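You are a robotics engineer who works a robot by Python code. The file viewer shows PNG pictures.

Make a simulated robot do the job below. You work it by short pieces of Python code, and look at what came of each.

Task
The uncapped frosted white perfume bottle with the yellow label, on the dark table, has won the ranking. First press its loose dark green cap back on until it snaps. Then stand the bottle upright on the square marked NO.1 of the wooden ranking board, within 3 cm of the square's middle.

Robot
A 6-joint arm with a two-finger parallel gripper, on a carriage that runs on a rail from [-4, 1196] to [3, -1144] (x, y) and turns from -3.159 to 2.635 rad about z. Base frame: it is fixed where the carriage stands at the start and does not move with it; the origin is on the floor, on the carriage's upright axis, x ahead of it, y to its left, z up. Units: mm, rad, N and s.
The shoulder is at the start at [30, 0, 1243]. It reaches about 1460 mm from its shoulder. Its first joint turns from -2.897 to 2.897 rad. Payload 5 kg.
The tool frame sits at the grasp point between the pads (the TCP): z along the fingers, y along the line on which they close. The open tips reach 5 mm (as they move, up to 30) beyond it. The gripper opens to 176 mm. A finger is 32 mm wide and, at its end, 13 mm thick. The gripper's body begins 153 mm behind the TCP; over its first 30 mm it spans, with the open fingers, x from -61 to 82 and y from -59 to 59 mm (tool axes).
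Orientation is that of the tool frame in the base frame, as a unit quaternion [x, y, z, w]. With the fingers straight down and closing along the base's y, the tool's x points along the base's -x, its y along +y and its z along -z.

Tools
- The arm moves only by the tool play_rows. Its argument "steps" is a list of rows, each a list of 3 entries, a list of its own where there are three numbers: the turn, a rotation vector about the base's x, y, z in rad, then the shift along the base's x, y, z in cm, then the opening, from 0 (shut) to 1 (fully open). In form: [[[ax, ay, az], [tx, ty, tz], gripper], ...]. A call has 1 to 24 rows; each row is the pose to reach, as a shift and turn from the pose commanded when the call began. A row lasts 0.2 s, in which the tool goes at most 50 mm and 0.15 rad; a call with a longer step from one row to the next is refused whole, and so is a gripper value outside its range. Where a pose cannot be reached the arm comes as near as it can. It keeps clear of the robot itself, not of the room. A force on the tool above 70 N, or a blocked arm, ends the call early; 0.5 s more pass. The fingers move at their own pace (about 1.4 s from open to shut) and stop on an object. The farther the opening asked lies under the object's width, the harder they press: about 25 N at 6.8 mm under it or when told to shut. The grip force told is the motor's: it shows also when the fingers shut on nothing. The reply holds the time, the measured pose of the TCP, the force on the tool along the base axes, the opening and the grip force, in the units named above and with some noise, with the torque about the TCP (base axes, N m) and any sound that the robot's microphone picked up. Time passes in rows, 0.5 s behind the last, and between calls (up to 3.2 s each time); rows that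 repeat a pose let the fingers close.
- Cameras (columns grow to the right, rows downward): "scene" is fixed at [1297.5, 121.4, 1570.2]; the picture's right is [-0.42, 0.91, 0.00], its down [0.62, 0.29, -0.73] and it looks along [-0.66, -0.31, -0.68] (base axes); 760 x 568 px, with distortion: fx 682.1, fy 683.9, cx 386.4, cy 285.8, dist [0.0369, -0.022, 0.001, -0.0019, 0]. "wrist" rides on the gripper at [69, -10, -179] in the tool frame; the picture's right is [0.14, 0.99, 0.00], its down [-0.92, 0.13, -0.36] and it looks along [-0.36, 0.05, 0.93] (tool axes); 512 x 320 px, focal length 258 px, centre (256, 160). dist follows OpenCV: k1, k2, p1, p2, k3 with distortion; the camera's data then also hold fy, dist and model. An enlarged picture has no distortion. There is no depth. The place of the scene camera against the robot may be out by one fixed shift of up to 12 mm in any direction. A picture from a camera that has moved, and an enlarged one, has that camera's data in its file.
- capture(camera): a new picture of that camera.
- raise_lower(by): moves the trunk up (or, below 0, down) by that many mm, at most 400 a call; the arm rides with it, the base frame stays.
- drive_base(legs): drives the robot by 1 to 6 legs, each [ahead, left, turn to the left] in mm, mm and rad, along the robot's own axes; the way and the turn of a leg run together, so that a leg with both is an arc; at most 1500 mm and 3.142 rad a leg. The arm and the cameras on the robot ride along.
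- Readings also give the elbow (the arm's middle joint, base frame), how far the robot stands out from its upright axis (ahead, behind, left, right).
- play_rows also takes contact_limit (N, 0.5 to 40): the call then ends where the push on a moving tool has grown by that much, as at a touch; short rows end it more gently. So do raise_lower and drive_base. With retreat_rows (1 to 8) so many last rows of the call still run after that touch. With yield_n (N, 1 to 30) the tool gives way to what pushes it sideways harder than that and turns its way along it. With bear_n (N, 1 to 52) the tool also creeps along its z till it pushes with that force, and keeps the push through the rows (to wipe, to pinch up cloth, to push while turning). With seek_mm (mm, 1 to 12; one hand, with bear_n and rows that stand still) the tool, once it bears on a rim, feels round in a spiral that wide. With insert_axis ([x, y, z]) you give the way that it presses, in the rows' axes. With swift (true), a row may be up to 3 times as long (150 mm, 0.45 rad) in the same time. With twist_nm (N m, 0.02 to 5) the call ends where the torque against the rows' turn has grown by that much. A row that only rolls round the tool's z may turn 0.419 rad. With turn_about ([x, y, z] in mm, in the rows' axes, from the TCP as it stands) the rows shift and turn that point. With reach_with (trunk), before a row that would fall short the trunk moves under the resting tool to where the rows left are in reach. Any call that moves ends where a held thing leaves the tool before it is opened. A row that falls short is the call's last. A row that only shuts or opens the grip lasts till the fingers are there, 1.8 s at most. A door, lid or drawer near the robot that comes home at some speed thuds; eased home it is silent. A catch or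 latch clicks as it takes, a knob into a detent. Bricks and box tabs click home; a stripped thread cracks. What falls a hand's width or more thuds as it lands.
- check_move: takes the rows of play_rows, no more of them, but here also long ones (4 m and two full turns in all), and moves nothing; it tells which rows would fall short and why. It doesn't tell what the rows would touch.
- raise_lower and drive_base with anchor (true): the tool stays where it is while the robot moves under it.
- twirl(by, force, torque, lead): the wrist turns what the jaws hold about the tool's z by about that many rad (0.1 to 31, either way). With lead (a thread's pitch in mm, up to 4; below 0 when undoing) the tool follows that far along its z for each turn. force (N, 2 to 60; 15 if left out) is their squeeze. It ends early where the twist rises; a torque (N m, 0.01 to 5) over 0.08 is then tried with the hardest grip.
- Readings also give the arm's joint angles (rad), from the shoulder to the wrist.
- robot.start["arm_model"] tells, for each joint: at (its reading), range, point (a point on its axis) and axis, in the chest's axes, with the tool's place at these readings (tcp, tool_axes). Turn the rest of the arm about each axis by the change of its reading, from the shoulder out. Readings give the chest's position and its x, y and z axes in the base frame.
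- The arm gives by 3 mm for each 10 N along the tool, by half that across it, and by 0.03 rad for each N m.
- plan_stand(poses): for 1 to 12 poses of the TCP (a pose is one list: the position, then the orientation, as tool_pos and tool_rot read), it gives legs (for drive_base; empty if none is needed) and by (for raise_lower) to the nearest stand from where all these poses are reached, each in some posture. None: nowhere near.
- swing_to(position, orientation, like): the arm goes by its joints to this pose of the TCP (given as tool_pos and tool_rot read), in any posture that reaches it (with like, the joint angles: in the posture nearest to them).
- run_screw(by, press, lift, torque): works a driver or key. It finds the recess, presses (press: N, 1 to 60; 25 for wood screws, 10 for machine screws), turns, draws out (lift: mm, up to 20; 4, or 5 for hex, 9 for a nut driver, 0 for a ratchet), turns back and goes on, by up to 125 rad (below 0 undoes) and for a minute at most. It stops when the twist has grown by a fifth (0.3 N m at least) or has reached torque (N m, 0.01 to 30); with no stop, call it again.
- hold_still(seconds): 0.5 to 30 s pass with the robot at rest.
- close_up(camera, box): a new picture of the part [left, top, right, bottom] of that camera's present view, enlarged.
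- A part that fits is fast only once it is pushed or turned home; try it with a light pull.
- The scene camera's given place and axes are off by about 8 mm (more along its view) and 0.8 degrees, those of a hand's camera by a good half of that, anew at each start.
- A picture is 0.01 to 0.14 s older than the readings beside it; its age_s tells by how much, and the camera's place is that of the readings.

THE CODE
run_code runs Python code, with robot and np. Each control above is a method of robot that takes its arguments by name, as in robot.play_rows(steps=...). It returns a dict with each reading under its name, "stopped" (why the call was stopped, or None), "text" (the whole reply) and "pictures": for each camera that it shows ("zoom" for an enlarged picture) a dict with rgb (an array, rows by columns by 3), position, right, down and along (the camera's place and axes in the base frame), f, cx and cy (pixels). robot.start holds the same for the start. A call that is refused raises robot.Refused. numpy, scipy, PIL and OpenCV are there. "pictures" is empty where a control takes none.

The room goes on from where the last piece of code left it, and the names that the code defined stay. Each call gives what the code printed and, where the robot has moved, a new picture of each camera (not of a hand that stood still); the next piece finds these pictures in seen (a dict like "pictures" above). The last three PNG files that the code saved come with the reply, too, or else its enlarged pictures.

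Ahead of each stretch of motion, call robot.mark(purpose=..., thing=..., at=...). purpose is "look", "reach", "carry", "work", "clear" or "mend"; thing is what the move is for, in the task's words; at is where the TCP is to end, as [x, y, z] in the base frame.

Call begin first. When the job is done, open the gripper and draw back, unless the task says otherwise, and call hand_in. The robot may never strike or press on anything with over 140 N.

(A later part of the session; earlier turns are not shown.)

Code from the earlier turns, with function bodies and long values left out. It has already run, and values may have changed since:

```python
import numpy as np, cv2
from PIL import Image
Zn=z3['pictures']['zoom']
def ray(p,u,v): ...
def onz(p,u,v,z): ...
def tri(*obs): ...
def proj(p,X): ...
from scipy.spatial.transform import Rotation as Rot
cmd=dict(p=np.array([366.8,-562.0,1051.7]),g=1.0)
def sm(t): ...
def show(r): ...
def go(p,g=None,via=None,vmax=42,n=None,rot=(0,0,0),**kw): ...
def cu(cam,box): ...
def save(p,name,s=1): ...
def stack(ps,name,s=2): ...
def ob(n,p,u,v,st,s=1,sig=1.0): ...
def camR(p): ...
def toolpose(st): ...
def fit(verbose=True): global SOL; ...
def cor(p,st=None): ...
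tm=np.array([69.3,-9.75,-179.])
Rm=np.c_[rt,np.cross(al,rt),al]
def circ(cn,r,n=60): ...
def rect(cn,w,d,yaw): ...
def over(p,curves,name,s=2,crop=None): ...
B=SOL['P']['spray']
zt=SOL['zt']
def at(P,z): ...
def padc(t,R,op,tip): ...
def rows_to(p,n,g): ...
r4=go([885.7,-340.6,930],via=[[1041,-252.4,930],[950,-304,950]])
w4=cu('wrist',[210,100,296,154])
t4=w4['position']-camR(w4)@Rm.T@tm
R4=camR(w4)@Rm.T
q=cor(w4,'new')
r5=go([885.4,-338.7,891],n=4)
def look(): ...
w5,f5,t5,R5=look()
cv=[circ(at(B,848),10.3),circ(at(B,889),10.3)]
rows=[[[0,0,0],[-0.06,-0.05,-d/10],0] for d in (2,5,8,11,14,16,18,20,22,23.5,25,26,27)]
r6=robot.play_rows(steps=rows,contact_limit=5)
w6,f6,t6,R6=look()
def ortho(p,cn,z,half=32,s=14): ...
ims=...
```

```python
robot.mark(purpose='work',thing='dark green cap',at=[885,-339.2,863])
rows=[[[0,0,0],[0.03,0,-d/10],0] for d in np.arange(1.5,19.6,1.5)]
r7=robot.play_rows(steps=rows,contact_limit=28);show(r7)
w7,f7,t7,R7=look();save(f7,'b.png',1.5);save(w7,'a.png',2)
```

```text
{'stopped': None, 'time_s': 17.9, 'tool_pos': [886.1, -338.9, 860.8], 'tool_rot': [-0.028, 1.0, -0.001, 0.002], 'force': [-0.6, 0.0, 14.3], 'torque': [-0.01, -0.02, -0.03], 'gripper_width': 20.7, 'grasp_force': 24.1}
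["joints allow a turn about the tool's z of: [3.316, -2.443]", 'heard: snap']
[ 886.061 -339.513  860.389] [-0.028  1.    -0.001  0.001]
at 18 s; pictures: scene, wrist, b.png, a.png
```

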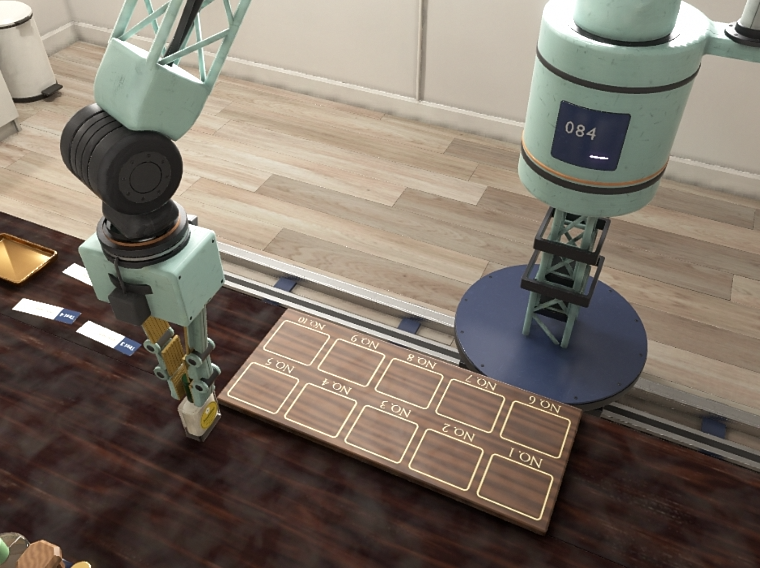

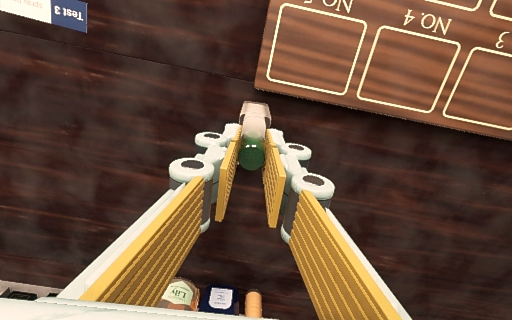

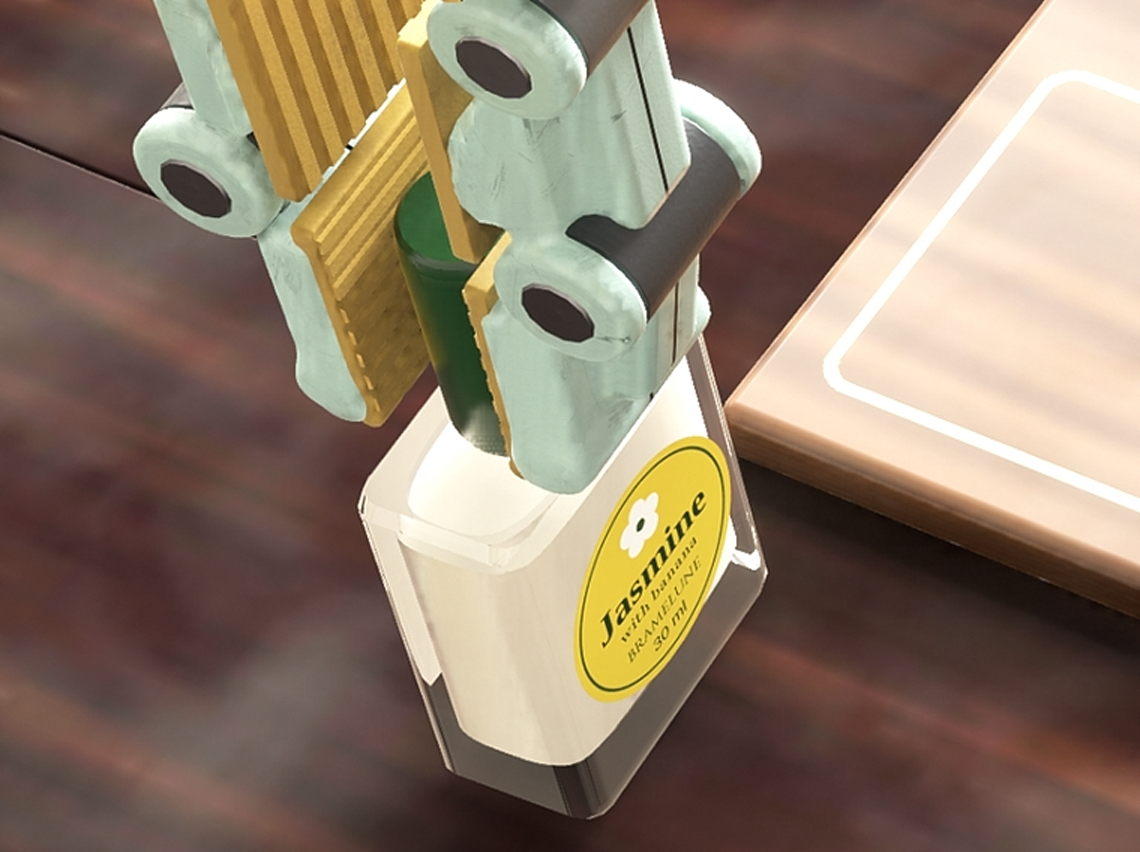

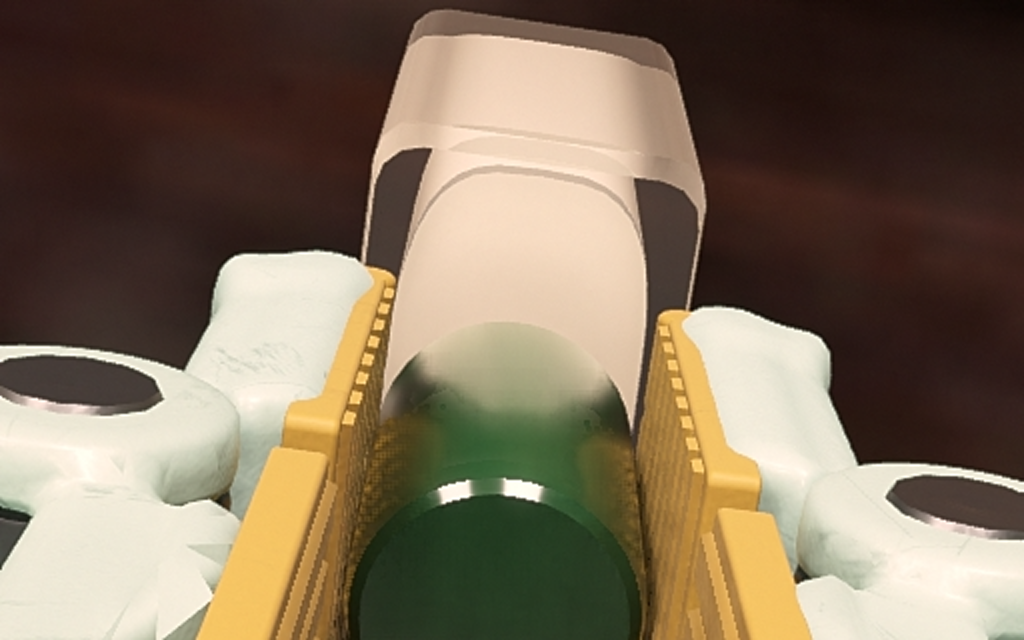

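```python
over(cor(f7),[circ(at(B,822),10.3),circ(at(B,864),9.2)],'c.png',2,[130,50,560,560])
robot.mark(purpose='work',thing='dark green cap',at=[885.2,-339.2,870])
rows=[[[0,0,0],[0,0,d/10],0] for d in (2,5,8,11,14,16)]
r8=robot.play_rows(steps=rows);show(r8)
w8,f8,t8,R8=look();save(f8,'b.png',1.5);save(w8,'a.png',2)
```

```text
{'stopped': None, 'time_s': 19.4, 'tool_pos': [885.0, -338.8, 868.4], 'tool_rot': [-0.027, 1.0, 0.0, -0.001], 'force': [-0.1, 0.3, -1.1], 'torque': [0.0, -0.01, -0.04], 'gripper_width': 20.7, 'grasp_force': 24.1}
["joints allow a turn about the tool's z of: [3.316, -2.443]"]
[ 884.267 -338.648  868.514] [-0.028  1.     0.001 -0.002]
at 19 s; pictures: scene, wrist, c.png, b.png, a.png
```

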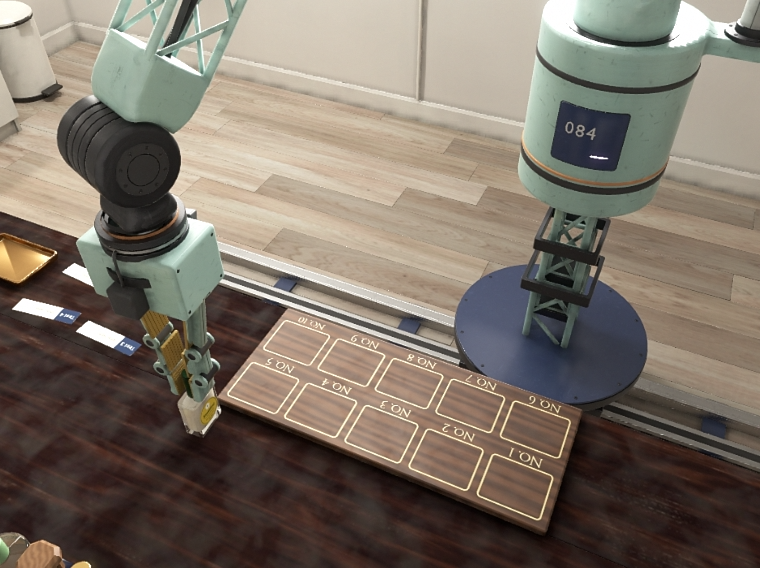

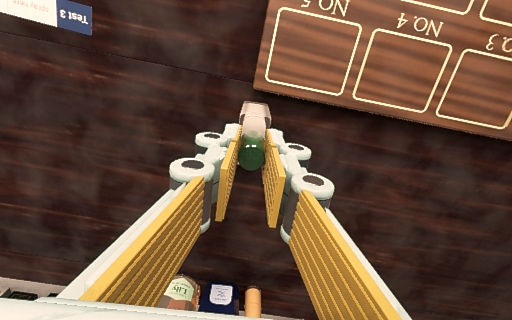

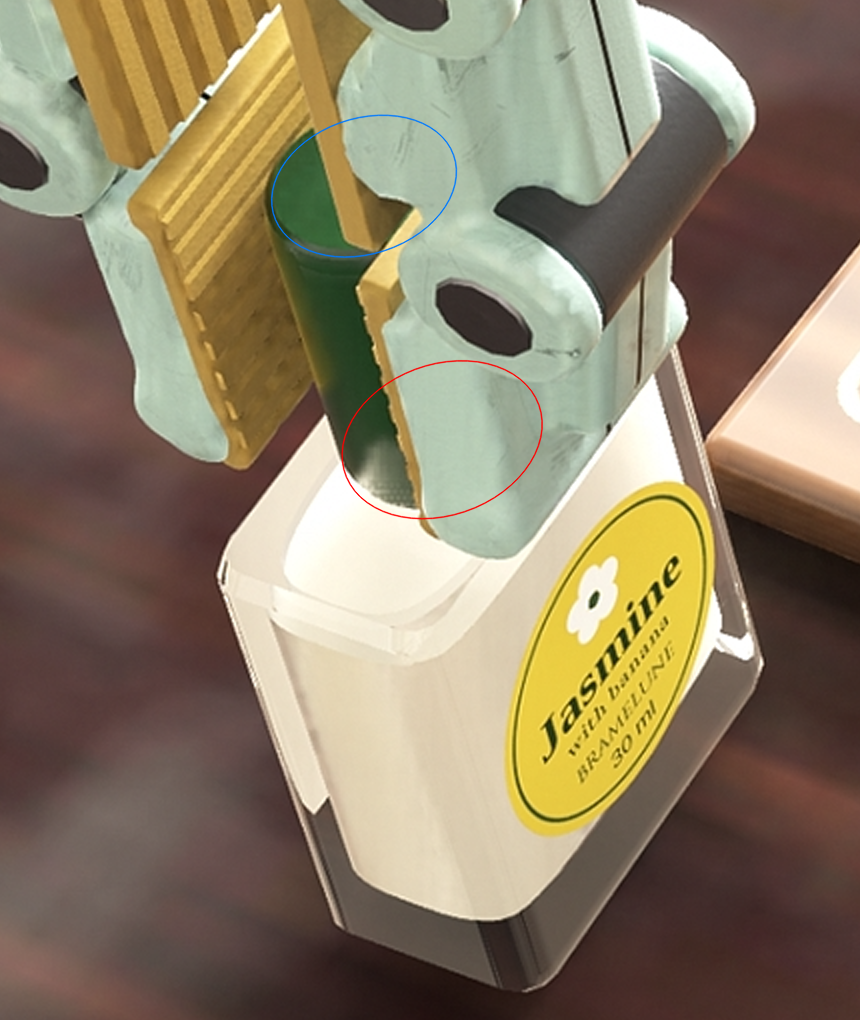

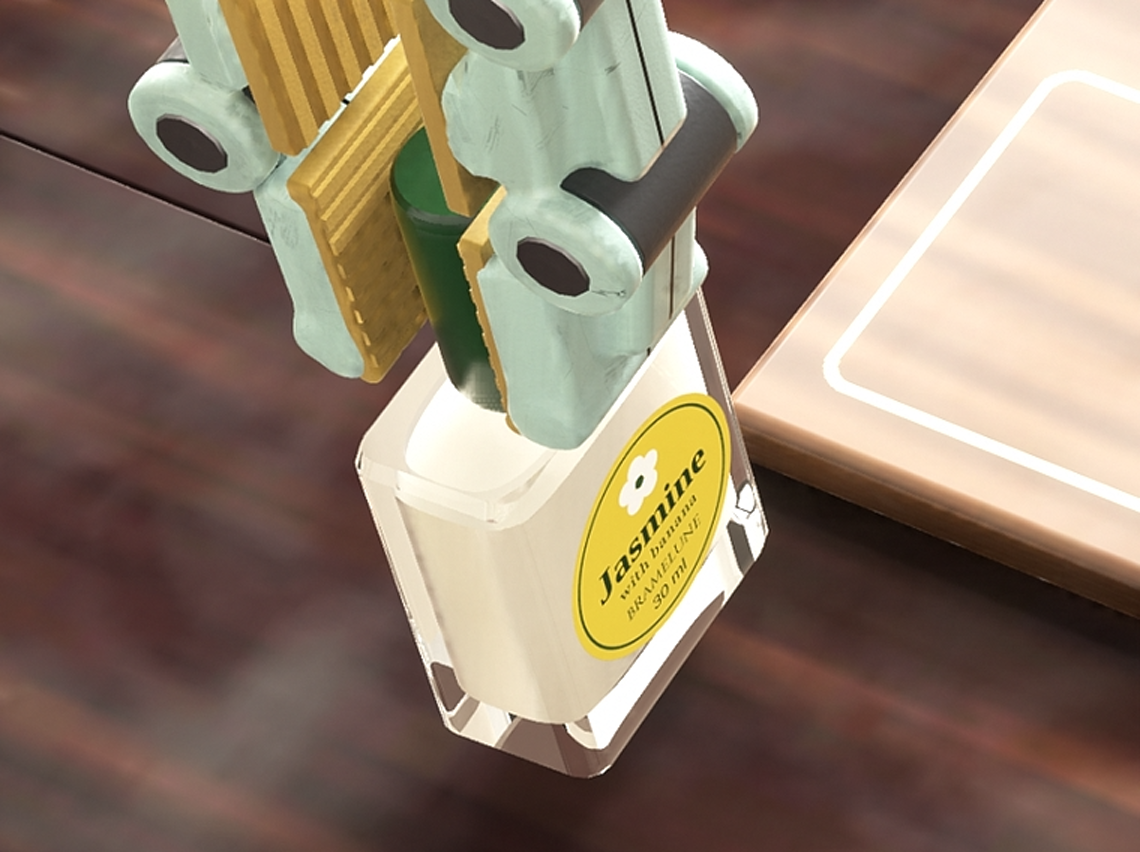

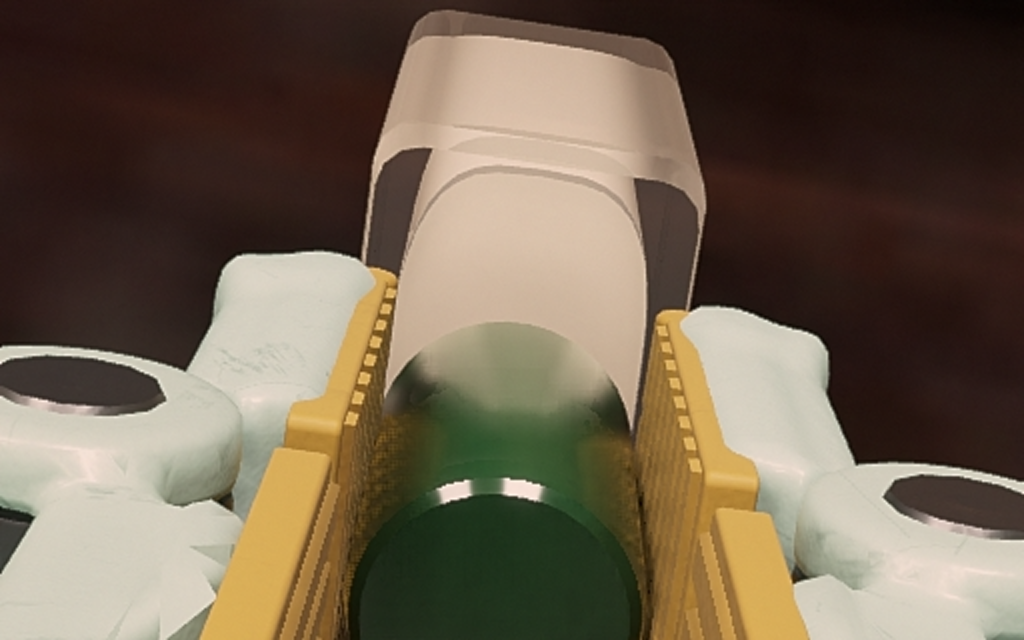

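```python
sq=np.array([onz(cor(Zn),u,v,SOL['zb']) for u,v in[(265,143),(521,238),(463,422),(198,318)]]);N1=sq.mean(0);print(sq,N1)
cmd['p']=np.array([885.0,-339.0,868.8])
tgt=[N1[0],N1[1]+1,882]
robot.mark(purpose='carry',thing='perfume bottle',at=[float(N1[0]),float(N1[1]+1),873])
r9=go(tgt,via=[[885,-339,955],[tgt[0],tgt[1],935]],vmax=36)
w9=cu('wrist',[128,40,384,200]);f9=cu('scene',[440,400,620,535]);save(f9,'b.png',1.3);save(w9,'a.png',2)
```

```text
[[768.896  39.755 771.503]
 [768.215 121.348 771.503]
 [834.331 121.459 771.503]
 [835.021  40.603 771.503]] [801.616  80.791 771.503]
{'stopped': None, 'time_s': 23.8, 'tool_pos': [801.1, 82.3, 884.1], 'tool_rot': [-0.027, 1.0, 0.001, -0.001], 'force': [0.4, 0.0, -1.5], 'torque': [-0.01, -0.01, -0.03], 'gripper_width': 20.7, 'grasp_force': 24.8}
["joints allow a turn about the tool's z of: [2.967, -2.967]"]
at 24 s; pictures: scene, wrist, b.png, a.png
```

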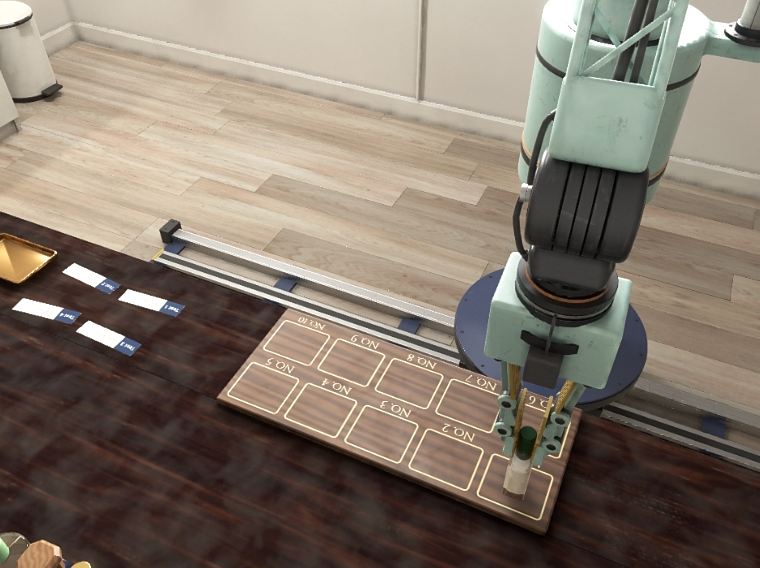

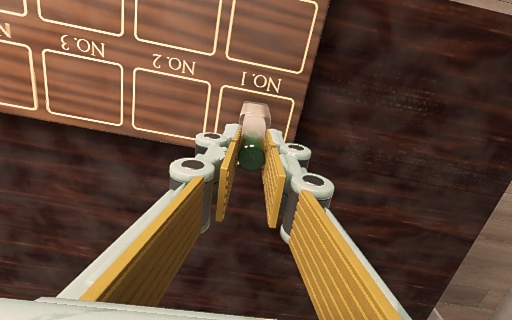

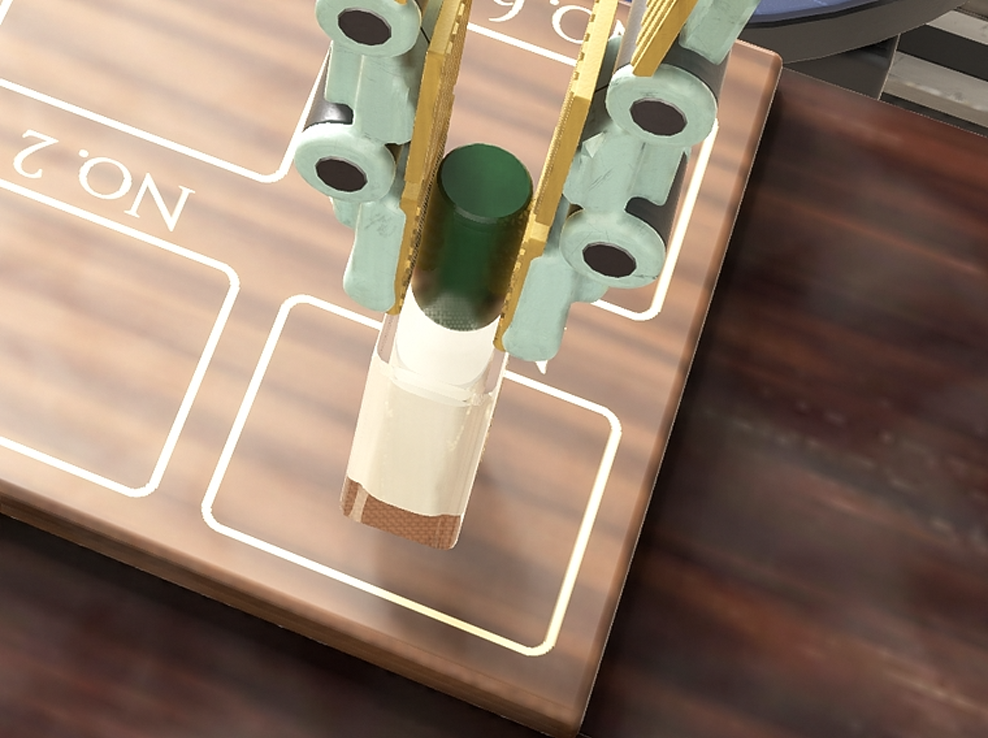

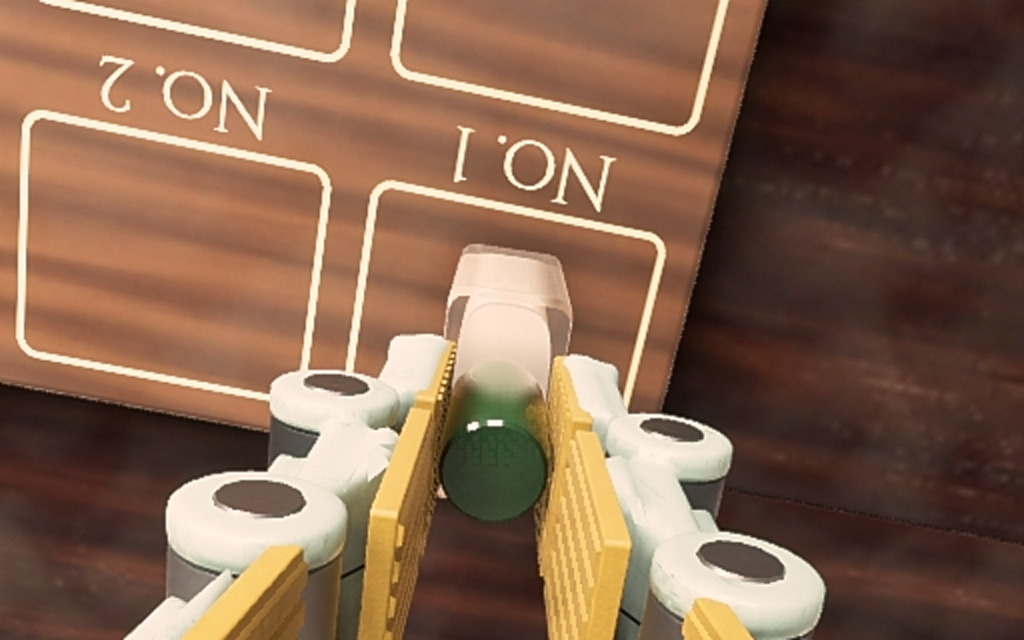

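```python
robot.mark(purpose='carry',thing='perfume bottle',at=[801.6,81.8,873])
rows=[[[0,0,0],[0,0,-d/10],0] for d in (2.5,5,7,8.5,10,11.2,12.4,13.6,14.8)]
r10=robot.play_rows(steps=rows,contact_limit=5);show(r10)
w10=cu('wrist',[205,100,301,160]);f10=cu('scene',[460,415,580,505]);save(f10,'b.png',1.3);save(w10,'a.png',2)
```

```text
{'stopped': "stopped in row 7: the force on the tool changed by as much as was asked; the commanded pose now lies on the row's line, as far along as the tool got", 'time_s': 25.6, 'tool_pos': [802.2, 81.1, 873.6], 'tool_rot': [-0.027, 1.0, 0.0, -0.001], 'force': [-0.5, 0.5, -0.6], 'torque': [0.01, -0.03, 0.01], 'gripper_width': 20.7, 'grasp_force': 24.6}
["joints allow a turn about the tool's z of: [2.967, -2.967]", "stopped in row 7: the force on the tool changed by as much as was asked; the commanded pose now lies on the row's line, as far along as the tool got"]
at 26 s; pictures: scene, wrist, b.png, a.png
```

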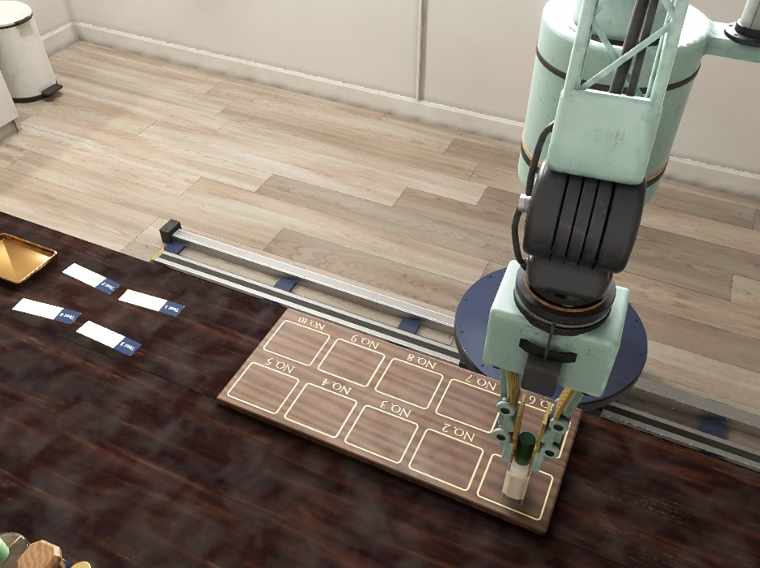

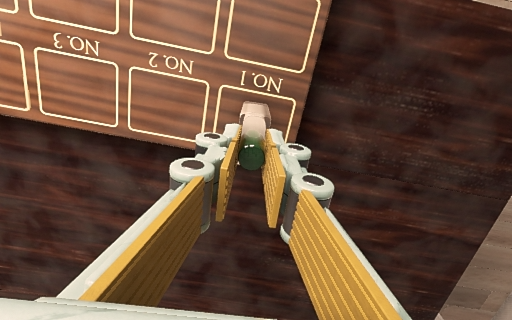

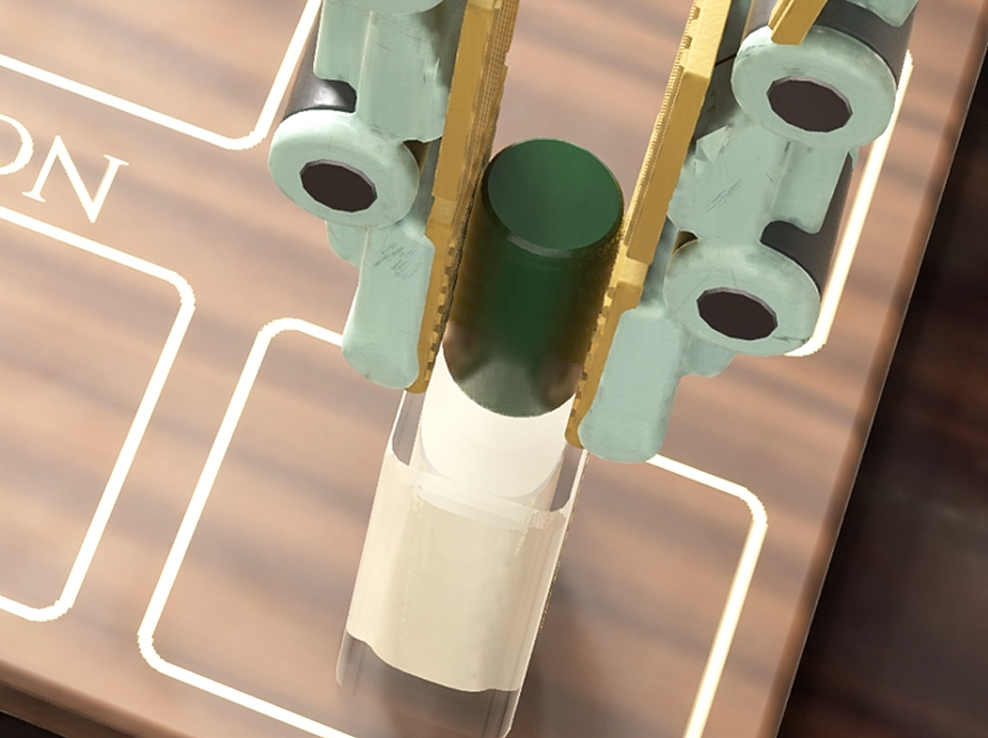

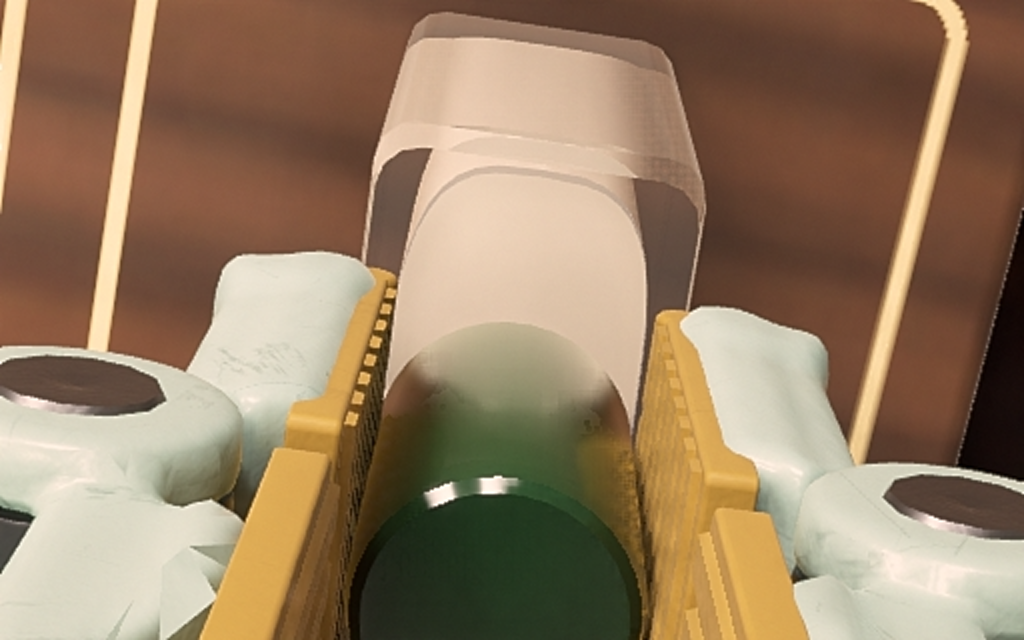

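```python
robot.mark(purpose='clear',thing='perfume bottle',at=[752,82,1024])
Z=[0,0,0]
rows=[[Z,[0,0,0],0.3],[Z,[0,0,0.8],0.36],[Z,[0,0,2.8],0.42],[Z,[-0.3,0,5.8],0.48],[Z,[-1.3,0,9],0.5],[Z,[-2.8,0,12],0.5],[Z,[-4.3,0,14.1],0.5],[Z,[-5,0,15],0.5]]
r11=robot.play_rows(steps=rows);show(r11)
w11=cu('wrist',[190,85,330,173]);f11=cu('scene',[445,420,595,532])
over(cor(f11),[rect(N1,48,27,0.055),circ(at(N1,877.5),9.2),circ(N1,30)],'b.png',1.5);save(w11,'a.png',2)
```

```text
{'stopped': None, 'time_s': 28.1, 'tool_pos': [751.5, 82.0, 1023.6], 'tool_rot': [-0.027, 1.0, 0.0, 0.004], 'force': [0.5, 0.7, 0.1], 'torque': [0.02, 0.01, -0.02], 'gripper_width': 87.4, 'grasp_force': 0.2}
["joints allow a turn about the tool's z of: [2.967, -2.967]"]
at 28 s; pictures: scene, wrist, b.png, a.png
```

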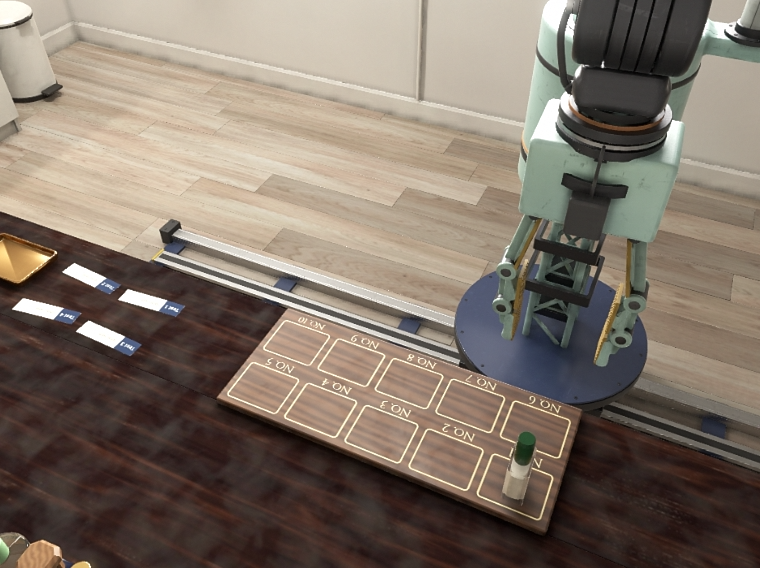

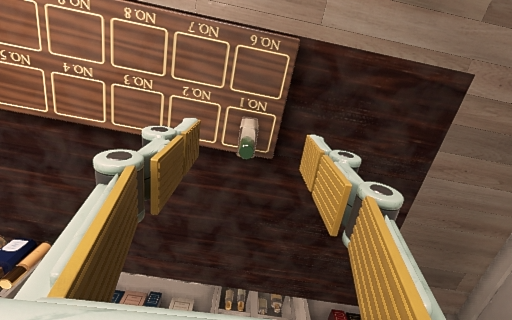

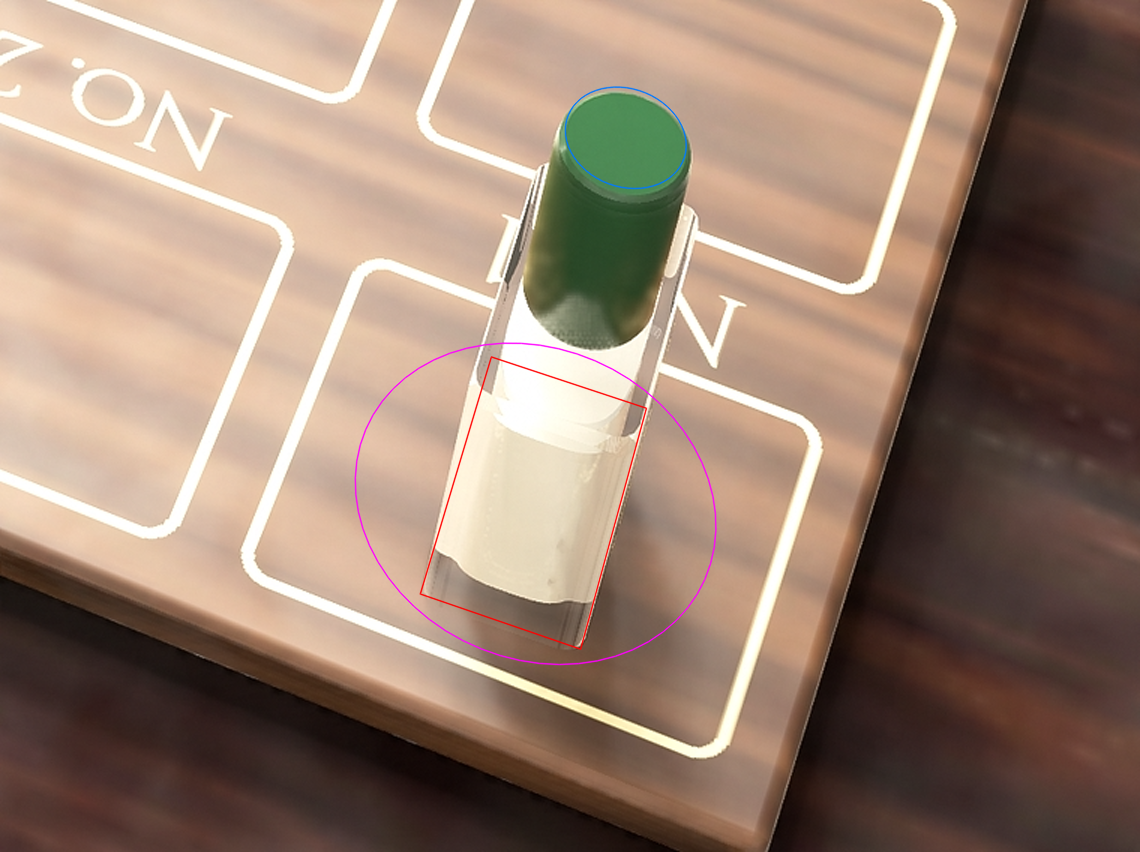

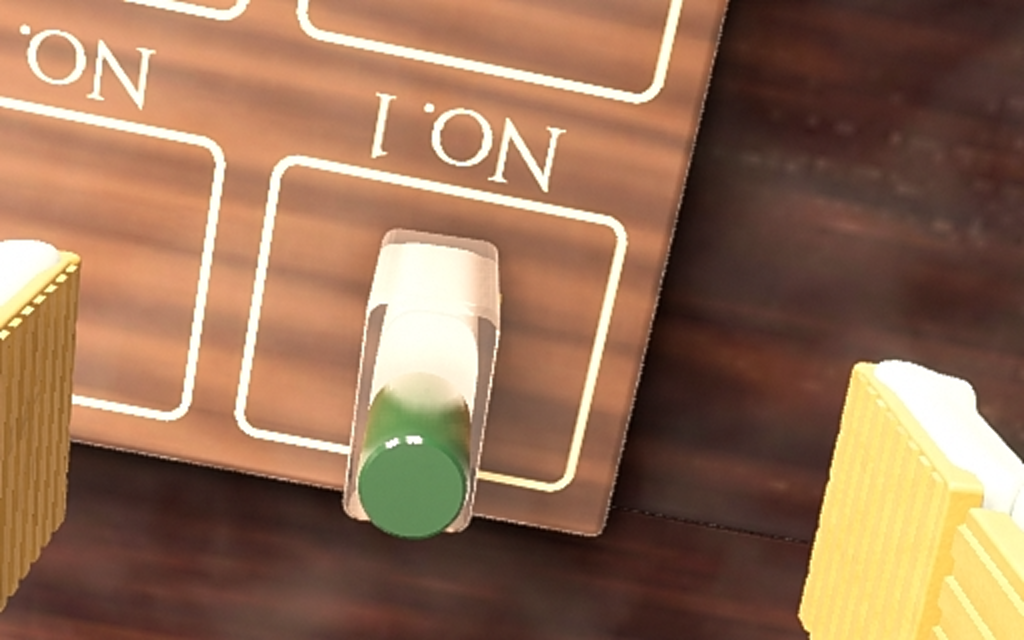

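Request:
hand_in()

```text
Handed in.
```

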